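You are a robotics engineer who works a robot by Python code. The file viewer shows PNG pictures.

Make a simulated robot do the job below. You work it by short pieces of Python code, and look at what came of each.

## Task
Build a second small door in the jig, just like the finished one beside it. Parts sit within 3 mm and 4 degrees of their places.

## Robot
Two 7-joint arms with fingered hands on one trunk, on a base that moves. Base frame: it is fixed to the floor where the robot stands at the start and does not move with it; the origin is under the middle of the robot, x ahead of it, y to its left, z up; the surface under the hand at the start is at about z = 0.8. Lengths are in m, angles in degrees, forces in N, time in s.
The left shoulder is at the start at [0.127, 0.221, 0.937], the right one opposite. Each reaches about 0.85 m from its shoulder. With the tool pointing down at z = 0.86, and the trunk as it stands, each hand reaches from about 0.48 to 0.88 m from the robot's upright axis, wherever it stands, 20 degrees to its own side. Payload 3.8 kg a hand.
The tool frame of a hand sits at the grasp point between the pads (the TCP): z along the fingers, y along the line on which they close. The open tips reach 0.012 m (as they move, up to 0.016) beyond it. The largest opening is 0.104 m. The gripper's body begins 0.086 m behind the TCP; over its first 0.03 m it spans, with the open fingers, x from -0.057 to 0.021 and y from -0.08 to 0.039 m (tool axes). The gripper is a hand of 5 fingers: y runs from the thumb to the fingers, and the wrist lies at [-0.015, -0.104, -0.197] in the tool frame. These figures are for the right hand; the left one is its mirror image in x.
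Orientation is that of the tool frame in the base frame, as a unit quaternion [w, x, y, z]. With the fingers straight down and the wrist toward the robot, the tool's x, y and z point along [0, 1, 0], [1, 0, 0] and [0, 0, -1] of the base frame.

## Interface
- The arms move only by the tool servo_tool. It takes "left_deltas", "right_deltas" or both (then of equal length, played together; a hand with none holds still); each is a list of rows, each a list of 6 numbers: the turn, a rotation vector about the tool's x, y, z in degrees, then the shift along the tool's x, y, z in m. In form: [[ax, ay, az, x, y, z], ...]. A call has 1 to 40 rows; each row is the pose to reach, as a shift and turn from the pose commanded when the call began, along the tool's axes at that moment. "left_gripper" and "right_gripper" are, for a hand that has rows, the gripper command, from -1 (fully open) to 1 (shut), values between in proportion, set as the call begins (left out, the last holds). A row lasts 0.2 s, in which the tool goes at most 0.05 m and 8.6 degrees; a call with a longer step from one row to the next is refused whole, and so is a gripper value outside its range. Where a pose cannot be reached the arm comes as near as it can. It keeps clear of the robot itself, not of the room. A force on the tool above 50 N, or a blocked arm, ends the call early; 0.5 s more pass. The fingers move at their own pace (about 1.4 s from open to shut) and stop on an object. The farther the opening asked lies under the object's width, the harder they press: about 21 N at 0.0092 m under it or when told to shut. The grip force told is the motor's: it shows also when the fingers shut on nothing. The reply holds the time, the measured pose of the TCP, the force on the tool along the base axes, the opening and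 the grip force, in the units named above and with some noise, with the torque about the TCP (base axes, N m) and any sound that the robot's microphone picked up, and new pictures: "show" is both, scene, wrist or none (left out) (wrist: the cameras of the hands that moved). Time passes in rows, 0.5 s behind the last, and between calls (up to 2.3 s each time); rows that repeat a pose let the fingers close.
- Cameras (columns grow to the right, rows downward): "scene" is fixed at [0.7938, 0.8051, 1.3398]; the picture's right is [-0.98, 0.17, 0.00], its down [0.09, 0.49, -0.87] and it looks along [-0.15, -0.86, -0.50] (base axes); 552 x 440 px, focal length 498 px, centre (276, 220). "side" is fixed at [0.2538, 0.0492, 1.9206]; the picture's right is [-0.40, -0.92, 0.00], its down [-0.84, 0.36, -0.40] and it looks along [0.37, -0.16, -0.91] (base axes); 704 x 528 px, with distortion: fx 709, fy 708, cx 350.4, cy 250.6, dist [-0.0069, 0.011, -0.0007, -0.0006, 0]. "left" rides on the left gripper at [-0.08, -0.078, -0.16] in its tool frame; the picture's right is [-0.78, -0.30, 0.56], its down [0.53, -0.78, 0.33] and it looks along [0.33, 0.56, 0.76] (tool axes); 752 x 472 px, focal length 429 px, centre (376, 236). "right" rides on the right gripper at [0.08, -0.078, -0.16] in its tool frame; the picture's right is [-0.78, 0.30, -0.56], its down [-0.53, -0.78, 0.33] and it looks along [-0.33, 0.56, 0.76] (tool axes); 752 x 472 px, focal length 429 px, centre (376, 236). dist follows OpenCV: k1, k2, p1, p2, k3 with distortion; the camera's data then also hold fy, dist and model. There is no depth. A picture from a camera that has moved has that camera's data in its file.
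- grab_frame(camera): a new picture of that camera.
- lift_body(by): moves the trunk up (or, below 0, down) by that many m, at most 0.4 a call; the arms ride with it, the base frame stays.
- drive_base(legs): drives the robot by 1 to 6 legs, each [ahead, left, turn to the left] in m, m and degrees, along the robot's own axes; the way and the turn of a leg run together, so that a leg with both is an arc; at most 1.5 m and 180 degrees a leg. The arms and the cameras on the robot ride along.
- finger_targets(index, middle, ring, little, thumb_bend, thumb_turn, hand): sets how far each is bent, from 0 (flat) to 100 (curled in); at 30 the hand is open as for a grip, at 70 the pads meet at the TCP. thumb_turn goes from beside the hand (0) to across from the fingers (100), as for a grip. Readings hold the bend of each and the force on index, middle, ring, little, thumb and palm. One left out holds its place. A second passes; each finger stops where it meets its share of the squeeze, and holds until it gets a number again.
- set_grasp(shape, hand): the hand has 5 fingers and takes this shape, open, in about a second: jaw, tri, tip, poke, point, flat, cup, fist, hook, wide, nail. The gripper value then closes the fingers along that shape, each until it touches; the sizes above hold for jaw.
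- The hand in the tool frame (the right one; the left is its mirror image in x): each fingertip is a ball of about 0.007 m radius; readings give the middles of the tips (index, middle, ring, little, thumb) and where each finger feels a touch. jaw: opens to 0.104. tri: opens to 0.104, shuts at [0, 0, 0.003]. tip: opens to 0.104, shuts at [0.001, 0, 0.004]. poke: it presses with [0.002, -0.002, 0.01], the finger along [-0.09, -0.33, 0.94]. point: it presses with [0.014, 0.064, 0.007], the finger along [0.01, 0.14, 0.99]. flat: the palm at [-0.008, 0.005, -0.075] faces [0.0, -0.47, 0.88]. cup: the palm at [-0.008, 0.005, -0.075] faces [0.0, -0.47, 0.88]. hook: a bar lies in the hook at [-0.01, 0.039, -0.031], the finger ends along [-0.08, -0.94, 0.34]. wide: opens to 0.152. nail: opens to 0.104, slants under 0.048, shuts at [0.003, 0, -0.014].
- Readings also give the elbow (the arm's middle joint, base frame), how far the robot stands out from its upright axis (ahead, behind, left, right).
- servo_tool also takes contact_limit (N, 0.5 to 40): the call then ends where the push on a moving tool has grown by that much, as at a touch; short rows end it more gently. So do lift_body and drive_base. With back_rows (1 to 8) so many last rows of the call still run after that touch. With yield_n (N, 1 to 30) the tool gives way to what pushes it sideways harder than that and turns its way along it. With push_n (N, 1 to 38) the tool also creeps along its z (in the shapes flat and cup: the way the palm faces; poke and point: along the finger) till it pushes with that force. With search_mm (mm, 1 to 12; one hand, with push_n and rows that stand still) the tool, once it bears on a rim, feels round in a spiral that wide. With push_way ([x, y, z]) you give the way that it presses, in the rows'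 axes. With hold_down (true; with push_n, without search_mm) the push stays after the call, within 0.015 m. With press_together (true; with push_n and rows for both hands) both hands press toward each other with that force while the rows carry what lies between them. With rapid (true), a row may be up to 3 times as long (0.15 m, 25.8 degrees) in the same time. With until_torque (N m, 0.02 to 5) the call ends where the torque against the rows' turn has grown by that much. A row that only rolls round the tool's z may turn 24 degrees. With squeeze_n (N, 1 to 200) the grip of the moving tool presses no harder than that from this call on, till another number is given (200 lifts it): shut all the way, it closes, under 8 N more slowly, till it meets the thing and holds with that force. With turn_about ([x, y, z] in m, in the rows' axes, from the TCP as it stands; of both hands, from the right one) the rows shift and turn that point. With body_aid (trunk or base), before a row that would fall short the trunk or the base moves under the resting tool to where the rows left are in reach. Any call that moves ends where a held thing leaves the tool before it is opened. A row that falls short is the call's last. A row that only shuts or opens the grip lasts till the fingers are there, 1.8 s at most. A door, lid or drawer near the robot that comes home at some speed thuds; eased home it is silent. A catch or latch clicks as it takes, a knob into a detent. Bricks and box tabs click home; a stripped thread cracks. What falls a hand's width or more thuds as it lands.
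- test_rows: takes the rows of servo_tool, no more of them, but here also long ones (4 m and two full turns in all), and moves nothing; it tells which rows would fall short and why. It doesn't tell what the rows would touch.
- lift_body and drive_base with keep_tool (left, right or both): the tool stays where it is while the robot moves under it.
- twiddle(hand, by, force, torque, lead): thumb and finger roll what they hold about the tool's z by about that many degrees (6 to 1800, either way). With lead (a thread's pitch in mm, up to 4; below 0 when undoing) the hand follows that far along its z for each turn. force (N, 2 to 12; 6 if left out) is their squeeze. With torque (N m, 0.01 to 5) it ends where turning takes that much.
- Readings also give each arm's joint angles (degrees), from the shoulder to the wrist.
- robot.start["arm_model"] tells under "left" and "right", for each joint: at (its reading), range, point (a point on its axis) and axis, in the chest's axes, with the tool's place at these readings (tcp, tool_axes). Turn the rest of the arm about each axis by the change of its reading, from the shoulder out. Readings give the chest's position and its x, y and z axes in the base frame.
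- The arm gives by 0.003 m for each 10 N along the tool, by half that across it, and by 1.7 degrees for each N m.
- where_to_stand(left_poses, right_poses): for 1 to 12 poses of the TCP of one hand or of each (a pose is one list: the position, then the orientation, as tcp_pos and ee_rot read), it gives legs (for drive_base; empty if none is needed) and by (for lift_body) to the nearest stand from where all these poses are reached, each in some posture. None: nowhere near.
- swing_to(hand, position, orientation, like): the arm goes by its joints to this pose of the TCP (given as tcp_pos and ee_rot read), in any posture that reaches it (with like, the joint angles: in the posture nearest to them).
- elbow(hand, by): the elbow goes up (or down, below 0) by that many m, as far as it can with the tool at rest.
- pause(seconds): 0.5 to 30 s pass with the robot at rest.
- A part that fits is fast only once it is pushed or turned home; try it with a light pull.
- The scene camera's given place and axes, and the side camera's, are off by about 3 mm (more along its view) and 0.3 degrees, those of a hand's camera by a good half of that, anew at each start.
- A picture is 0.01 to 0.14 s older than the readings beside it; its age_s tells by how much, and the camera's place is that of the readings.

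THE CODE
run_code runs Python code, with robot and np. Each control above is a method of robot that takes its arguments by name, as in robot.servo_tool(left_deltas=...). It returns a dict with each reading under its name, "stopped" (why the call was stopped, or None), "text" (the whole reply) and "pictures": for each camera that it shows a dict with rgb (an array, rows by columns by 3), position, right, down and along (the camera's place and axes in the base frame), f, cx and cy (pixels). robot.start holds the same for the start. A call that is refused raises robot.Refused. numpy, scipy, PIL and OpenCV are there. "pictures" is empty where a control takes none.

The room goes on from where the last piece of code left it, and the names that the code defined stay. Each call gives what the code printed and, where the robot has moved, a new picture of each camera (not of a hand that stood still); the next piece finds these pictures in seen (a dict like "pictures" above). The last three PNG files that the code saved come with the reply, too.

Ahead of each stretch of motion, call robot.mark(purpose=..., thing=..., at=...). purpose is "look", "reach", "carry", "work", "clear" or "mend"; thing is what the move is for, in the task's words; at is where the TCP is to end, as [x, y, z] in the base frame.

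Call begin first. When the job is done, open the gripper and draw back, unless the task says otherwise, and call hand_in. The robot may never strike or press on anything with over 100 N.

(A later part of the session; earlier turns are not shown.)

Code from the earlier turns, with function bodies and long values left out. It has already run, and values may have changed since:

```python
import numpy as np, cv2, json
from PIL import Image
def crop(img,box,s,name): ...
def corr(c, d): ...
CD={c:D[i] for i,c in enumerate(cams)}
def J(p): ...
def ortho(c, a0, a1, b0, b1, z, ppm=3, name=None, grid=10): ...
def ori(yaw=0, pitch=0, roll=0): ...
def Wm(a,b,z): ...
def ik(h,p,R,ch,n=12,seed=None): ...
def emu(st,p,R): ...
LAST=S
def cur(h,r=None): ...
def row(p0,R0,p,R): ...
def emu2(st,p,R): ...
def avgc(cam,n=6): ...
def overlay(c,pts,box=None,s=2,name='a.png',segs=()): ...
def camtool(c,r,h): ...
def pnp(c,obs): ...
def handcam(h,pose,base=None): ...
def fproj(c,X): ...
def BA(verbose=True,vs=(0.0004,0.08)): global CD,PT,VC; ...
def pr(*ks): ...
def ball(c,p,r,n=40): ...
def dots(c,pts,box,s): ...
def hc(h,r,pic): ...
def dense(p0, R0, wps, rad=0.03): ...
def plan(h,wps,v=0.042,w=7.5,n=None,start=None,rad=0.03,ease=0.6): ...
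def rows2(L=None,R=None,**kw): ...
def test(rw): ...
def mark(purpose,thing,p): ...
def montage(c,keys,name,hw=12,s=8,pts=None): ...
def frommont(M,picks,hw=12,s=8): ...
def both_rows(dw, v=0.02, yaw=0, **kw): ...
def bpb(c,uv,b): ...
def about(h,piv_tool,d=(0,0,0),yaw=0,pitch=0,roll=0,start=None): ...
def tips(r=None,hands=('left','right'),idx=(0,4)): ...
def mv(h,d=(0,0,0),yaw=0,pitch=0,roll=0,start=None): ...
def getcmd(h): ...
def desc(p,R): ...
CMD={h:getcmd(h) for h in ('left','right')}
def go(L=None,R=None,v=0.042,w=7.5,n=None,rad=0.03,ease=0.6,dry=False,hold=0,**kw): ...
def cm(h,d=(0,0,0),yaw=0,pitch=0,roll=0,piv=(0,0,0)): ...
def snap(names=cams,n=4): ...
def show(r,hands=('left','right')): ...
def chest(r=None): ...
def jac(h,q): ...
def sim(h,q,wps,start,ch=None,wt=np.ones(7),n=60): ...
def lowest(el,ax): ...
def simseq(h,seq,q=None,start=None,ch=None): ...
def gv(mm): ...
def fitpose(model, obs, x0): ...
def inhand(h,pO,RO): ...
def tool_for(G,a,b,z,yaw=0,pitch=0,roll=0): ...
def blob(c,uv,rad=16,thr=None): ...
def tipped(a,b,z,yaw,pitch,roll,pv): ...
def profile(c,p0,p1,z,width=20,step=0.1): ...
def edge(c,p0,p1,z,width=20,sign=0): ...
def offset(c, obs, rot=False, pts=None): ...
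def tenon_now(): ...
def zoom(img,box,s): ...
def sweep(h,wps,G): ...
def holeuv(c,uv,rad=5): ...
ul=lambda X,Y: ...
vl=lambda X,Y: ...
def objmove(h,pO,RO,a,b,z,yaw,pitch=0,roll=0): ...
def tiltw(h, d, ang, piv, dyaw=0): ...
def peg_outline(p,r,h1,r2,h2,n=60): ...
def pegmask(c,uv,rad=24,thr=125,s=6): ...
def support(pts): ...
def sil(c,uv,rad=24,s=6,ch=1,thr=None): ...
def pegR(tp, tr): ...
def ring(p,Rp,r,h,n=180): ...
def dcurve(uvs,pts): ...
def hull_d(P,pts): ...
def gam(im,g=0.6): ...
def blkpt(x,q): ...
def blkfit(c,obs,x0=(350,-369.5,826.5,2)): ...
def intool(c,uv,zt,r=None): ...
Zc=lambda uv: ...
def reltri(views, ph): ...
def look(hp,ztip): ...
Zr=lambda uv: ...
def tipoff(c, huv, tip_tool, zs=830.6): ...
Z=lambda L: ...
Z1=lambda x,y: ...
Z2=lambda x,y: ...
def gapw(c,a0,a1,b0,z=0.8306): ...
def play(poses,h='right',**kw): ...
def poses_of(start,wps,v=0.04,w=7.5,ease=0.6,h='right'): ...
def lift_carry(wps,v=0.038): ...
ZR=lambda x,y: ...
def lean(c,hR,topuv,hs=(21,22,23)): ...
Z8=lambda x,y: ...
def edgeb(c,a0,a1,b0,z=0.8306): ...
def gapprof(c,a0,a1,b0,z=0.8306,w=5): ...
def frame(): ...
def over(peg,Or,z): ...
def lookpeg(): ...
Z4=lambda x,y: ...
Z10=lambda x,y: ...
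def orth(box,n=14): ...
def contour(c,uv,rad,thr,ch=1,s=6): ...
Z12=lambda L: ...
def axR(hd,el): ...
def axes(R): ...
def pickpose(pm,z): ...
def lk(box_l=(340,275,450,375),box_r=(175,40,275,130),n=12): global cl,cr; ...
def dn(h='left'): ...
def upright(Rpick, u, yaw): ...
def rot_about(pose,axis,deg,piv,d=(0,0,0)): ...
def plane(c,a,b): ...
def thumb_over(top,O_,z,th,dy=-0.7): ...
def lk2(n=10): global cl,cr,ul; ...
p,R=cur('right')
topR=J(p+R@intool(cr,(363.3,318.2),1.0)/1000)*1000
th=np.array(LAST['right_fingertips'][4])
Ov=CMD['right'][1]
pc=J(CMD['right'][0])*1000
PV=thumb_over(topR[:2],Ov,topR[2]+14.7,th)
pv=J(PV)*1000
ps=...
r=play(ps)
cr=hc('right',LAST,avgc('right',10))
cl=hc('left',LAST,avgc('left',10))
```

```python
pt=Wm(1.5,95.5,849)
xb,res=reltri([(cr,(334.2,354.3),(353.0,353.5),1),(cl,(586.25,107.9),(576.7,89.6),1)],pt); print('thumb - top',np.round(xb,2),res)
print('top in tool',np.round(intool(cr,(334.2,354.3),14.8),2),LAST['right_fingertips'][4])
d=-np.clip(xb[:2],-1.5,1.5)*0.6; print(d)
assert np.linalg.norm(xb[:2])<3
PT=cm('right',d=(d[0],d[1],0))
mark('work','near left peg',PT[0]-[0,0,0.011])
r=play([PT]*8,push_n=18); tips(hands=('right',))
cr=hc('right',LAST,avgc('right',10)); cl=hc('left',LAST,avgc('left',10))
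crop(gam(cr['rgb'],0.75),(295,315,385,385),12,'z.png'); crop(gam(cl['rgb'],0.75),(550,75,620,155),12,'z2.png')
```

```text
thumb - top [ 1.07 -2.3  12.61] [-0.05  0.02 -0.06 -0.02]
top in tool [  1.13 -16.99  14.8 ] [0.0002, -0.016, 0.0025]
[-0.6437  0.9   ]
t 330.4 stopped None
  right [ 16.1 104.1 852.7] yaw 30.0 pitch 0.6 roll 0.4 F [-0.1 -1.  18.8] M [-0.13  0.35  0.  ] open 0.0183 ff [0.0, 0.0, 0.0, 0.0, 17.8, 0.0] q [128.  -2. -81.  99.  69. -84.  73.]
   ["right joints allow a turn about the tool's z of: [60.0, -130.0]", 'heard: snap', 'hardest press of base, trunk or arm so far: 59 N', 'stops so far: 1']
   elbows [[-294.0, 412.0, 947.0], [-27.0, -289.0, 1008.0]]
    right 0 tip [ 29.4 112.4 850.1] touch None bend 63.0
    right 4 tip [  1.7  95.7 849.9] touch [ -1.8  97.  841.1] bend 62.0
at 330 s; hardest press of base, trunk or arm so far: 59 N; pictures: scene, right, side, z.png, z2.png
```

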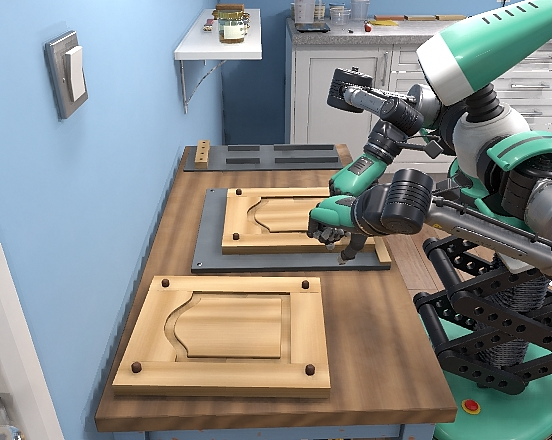

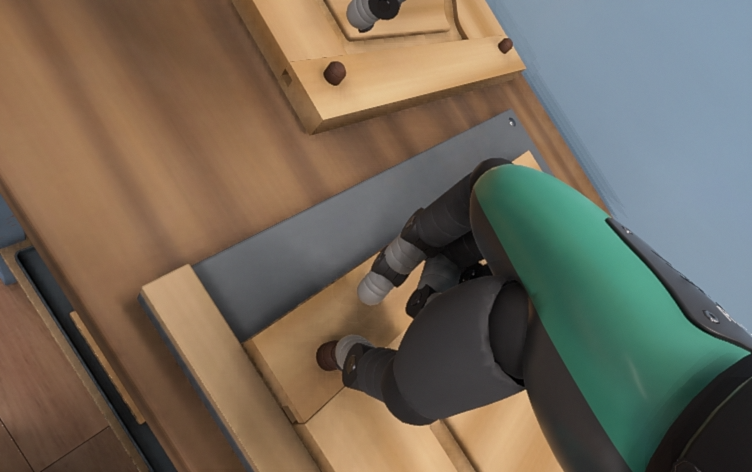

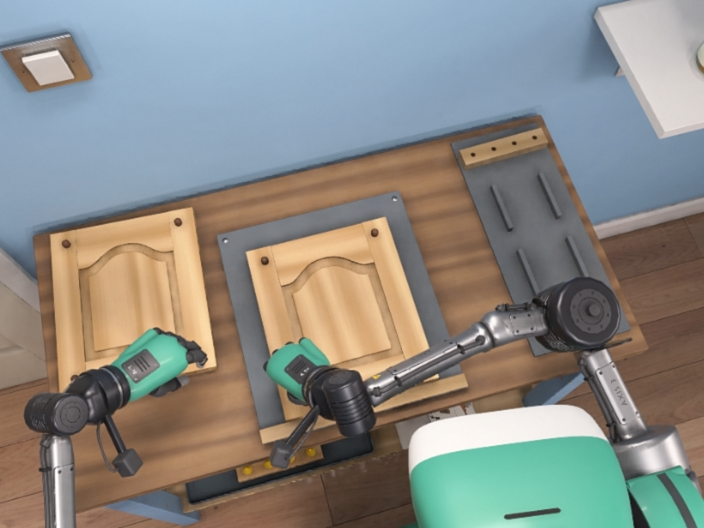

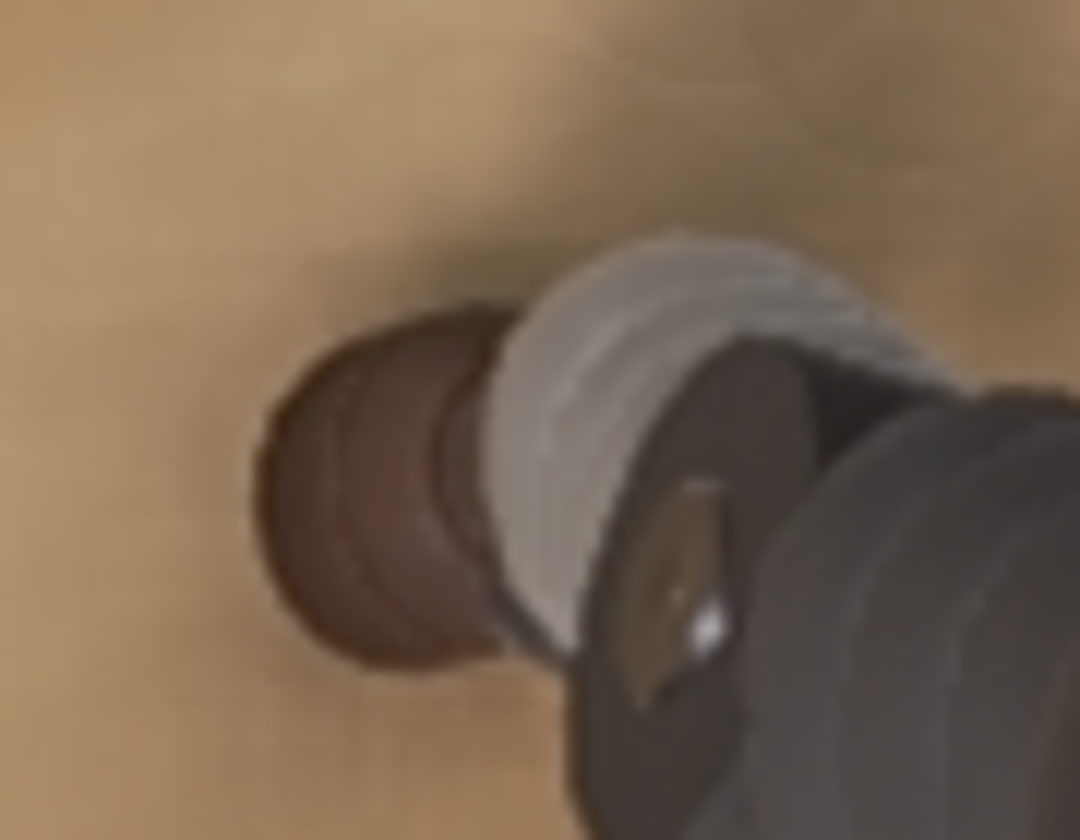

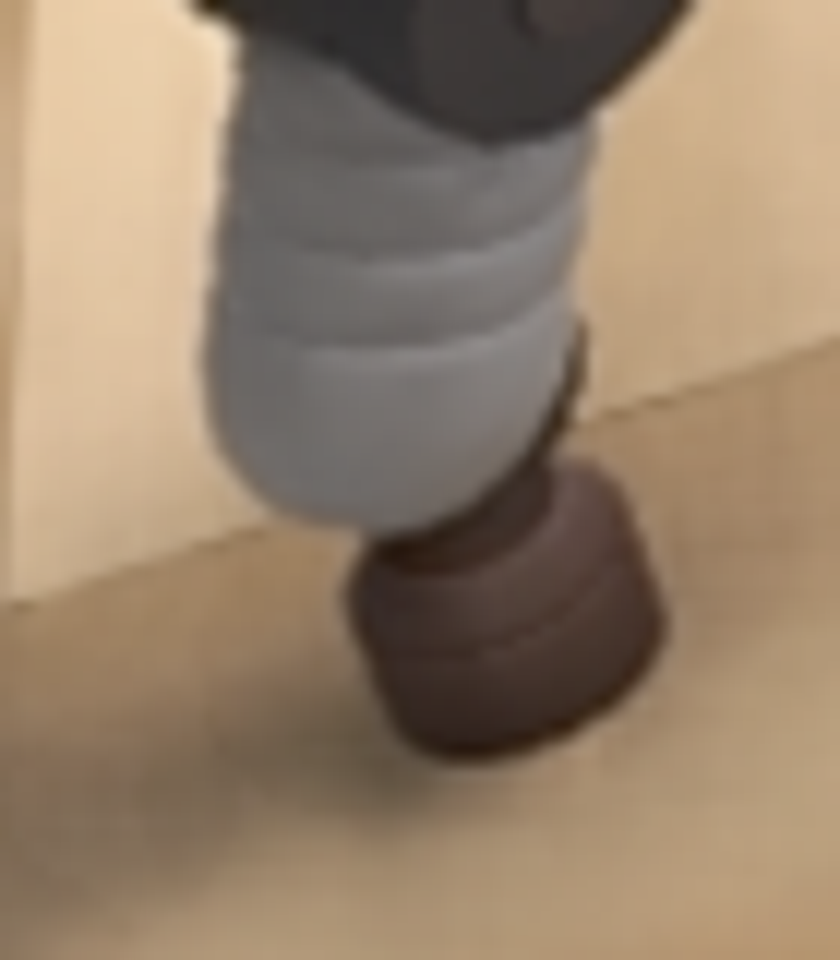

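```python
p0,R0=CMD['right']; pc=J(p0)*1000; print(desc(p0,R0))
Rf=(Wm(40,-270,935),ori(15,5,0)); Lf=(Wm(30,340,935),ori(-55,12,0))
st=(Wm(pc[0],pc[1],885),R0)
simseq('right',[('up',[st]),('back',[(Wm(25,40,925),R0,0.04),Rf])]); simseq('left',[('back',[Lf])])
mark('clear','door',Rf[0])
r=play([(Wm(pc[0],pc[1],z),R0) for z in (pc[2]+5,pc[2]+14,870,885)])
go(R=[(Wm(25,40,925),R0,0.04),Rf],L=[Lf],dry=True)
r=go(R=[(Wm(25,40,925),R0,0.04),Rf],L=[Lf],right_gripper=-1,left_gripper=-1)
S=frame()
Image.fromarray(ortho(S,-70,330,-160,480,0.8306,2,grid=0)).save('z.png')
```

```text
[ 16.5 104.1 843.9] yaw 30.00 pitch 0.80 roll 0.00
up       [131.  -2. -78.  97.  72. -86.  70.] elbow [ -31. -284. 1022.] lowest 939 at a=-26 b=-287 margin 21 err 0.0
back     [124.  69. -59. 134.  87. -89.  50.] elbow [-184. -587.  971.] lowest 896 at a=-184 b=-587 margin 10 err 0.0
back     [119.  99. -66.  93. 132. -89. -49.] elbow [-323.  412.  946.] lowest 873 at a=-323 b=412 margin 26 err 0.0
t 331.9 stopped None
  right [ 16.4 104.7 886.1] yaw 30.0 pitch 0.8 roll 0.1 F [-0.3 -0.3  0.8] M [-0.02 -0.01  0.  ] open 0.0164 ff [0.1, 0.0, 0.1, 0.1, 0.0, 0.0] q [134.  -1. -81.  97.  75. -83.  71.]
   ["right joints allow a turn about the tool's z of: [60.0, -130.0]", 'hardest press of base, trunk or arm so far: 59 N', 'stops so far: 1']
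   elbows [[-294.0, 414.0, 947.0], [-32.0, -288.0, 1041.0]]
every row is in reach [12, 12]
t 334.7 stopped None
  left [ 30.5 340.2 934.9] yaw -55.0 pitch 12.1 roll 0.1 F [-0.4 -0.7  0.1] M [-0.01 -0.    0.04] open 0.0979 ff [0.0, 0.0, 0.1, 0.0, 0.0, 0.0] q [117.  99. -64.  94. 132. -89. -50.]
  right [  39.5 -271.8  935.6] yaw 15.1 pitch 5.2 roll 0.0 F [ 0.2 -0.5  0. ] M [0.01 0.01 0.01] open 0.104 ff [0.0, 0.0, 0.1, 0.0, 0.0, 0.0] q [127.  70. -63. 134.  88. -87.  50.]
   ["left joints allow a turn about the tool's z of: [40.0, -120.0]", "right joints allow a turn about the tool's z of: [100.0, -190.0]", 'hardest press of base, trunk or arm so far: 59 N', 'stops so far: 1']
   elbows [[-327.0, 414.0, 948.0], [-193.0, -588.0, 978.0]]
gaps FL 0.08 NL 0.14 NR 0.19 | left edge [123.98, 123.99, 123.99] right edge [-121.39, -121.3, -121.2]
at 336 s; hardest press of base, trunk or arm so far: 59 N; pictures: scene, right, left, side, z.png
```

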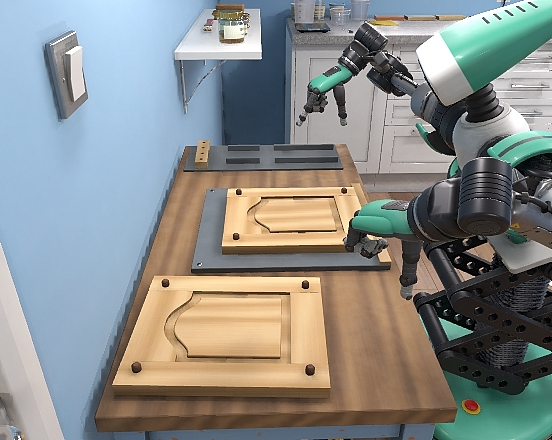

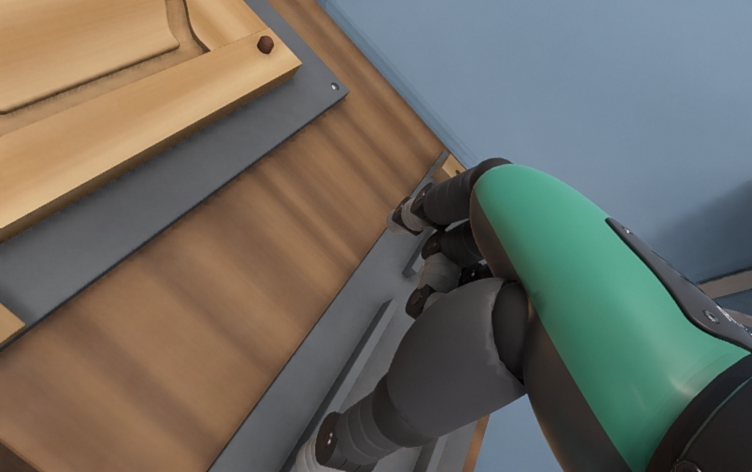

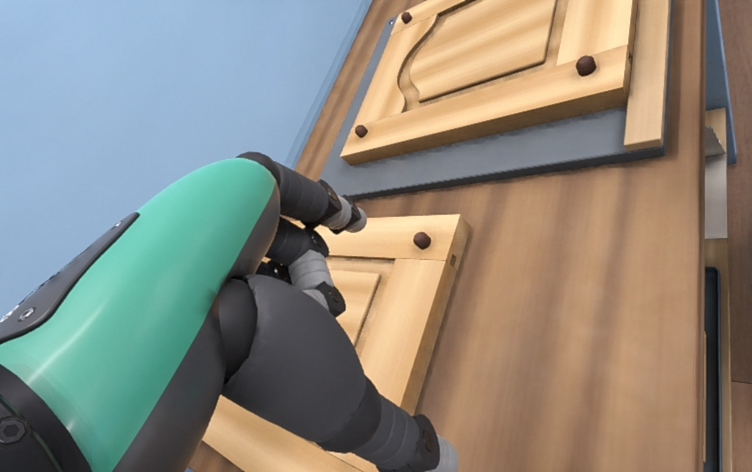

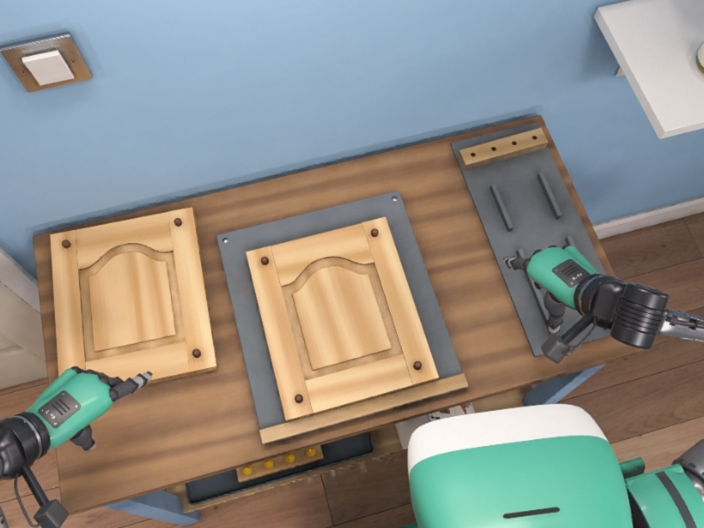

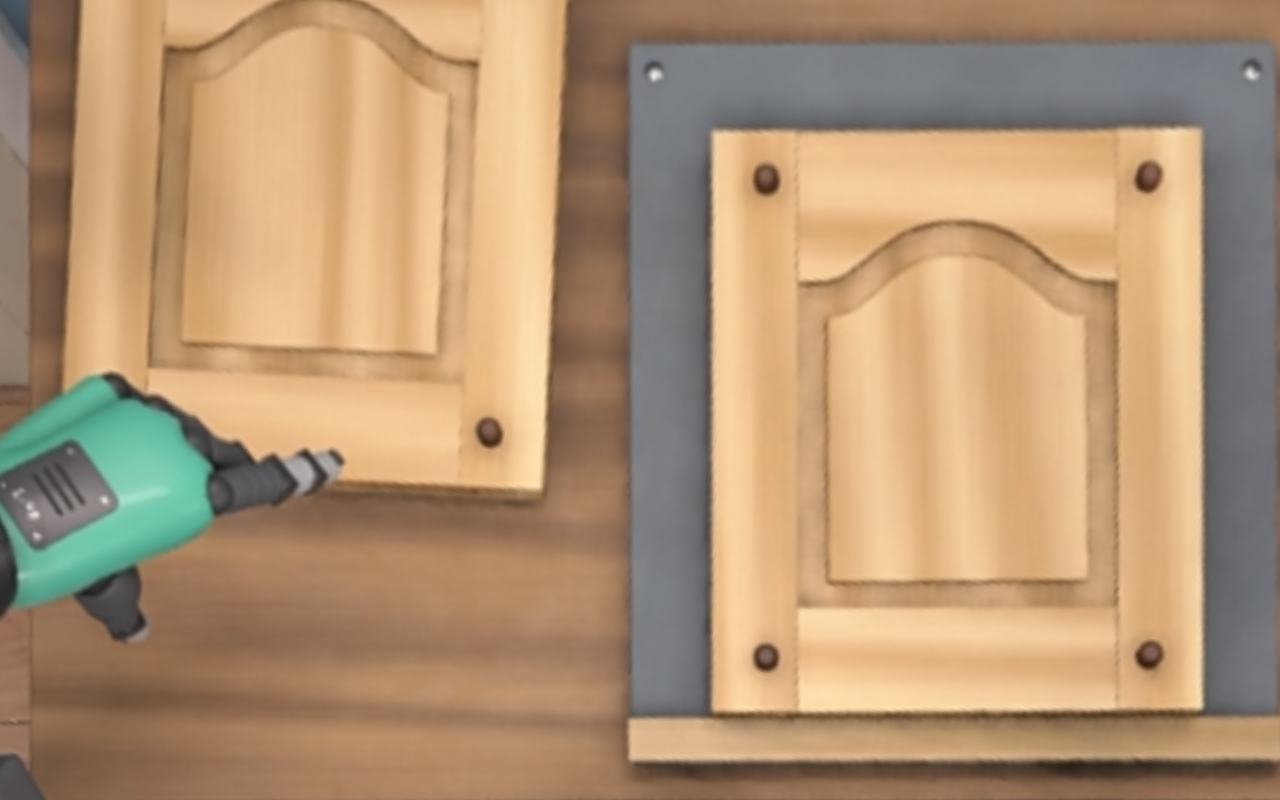

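```python
S0=corr(robot.start['pictures']['side'],CD['side']) if 'side' in robot.start['pictures'] else None
S=snap(('side','scene'),12); Sd=S['side']
ppm=3
new=ortho(Sd,-40,280,-135,137,0.8306,ppm,grid=0)
big=ortho(Sd,50,410,160,480,0.8196,ppm,grid=0)
gn=cv2.cvtColor(new,cv2.COLOR_RGB2GRAY).astype(np.float32); gb=cv2.cvtColor(big,cv2.COLOR_RGB2GRAY).astype(np.float32)
# peg heads in both
def pegs(im):
    g=cv2.cvtColor(im,cv2.COLOR_RGB2GRAY); m=(g<100).astype(np.uint8); n,l,st,ce=cv2.connectedComponentsWithStats(m)
    return [ce[i] for i in range(1,n) if 700<st[i,4]<2000 and 30<st[i,2]<55 and 30<st[i,3]<60]
pn,pb=pegs(new),pegs(big); print(np.round(pn,1),np.round(pb,1))
pn=sorted(pn,key=lambda p:(p[1]>480,p[0])); pb=sorted(pb,key=lambda p:(p[1]>540,p[0]))
for nm,P in (('new',pn),('model',pb)):
    print(nm,[round(float(np.linalg.norm(P[i]-P[j]))/ppm,1) for i in range(len(P)) for j in range(i+1,len(P))])
src=np.array(pb,np.float32); dst=np.array(pn if len(pb)==4 else [pn[0],pn[1],pn[3]],np.float32)
M,_=cv2.estimateAffinePartial2D(src,dst); print('scale',np.hypot(M[0,0],M[0,1]))
wb=cv2.warpAffine(big,M,(new.shape[1],new.shape[0]),flags=cv2.INTER_CUBIC)
Image.fromarray(np.concatenate([wb,new],1)).save('z.png')
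ov=np.stack([cv2.cvtColor(wb,cv2.COLOR_RGB2GRAY)]+[cv2.cvtColor(new,cv2.COLOR_RGB2GRAY)]*2,-1); Image.fromarray(ov).save('z2.png')
if S0 is not None: Image.fromarray(np.concatenate([S0['rgb'],Sd['rgb']],1)).save('z3.png')
```

```text
[[691.2 118.1]
 [120.3 120.9]
 [694.1 833.8]
 [120.  837.2]] [[193.7 136.8]
 [764.2 164.5]
 [ 18.6 823.2]
 [729.  879.9]]
new [190.3, 238.8, 305.0, 306.1, 238.6, 191.4]
model [190.4, 236.1, 305.3, 331.6, 238.8, 237.5]
scale 0.9992760098544364
at 341 s; hardest press of base, trunk or arm so far: 59 N; pictures: z.png, z2.png, z3.png
```

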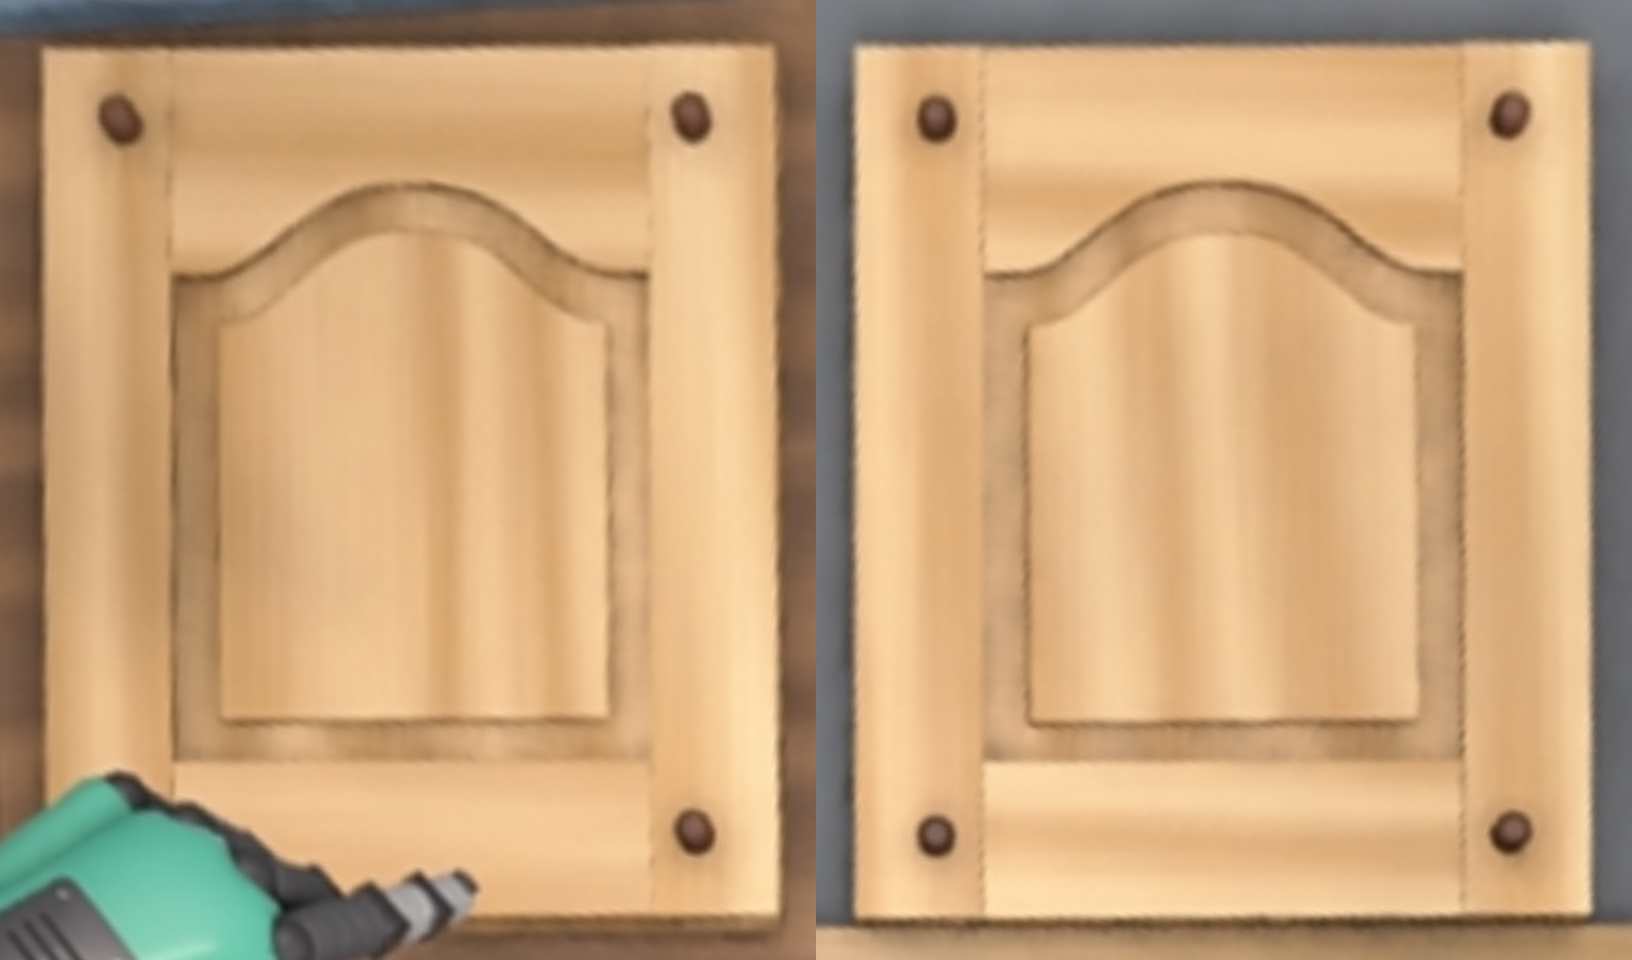

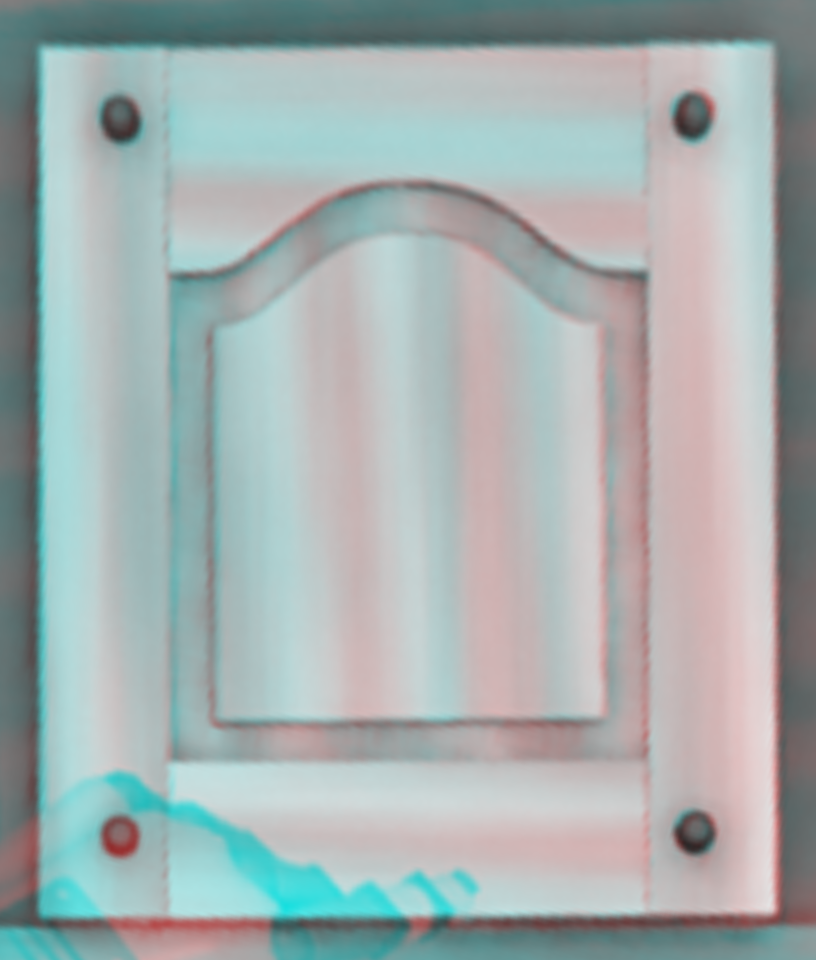

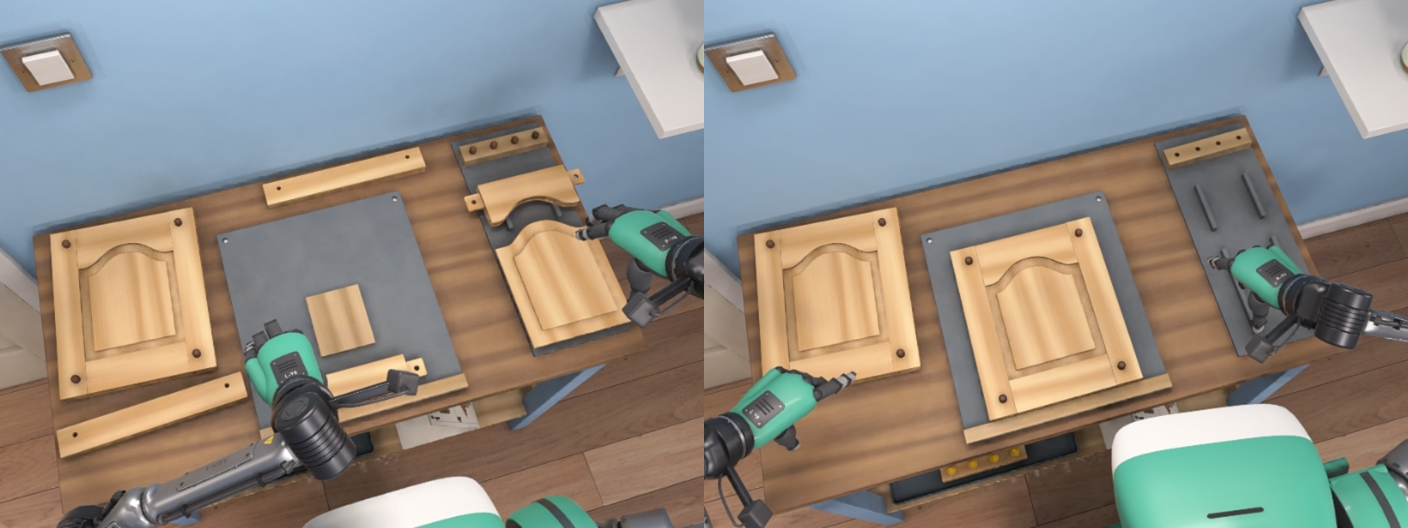

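Request:
hand_in()

```text
Handed in.
```

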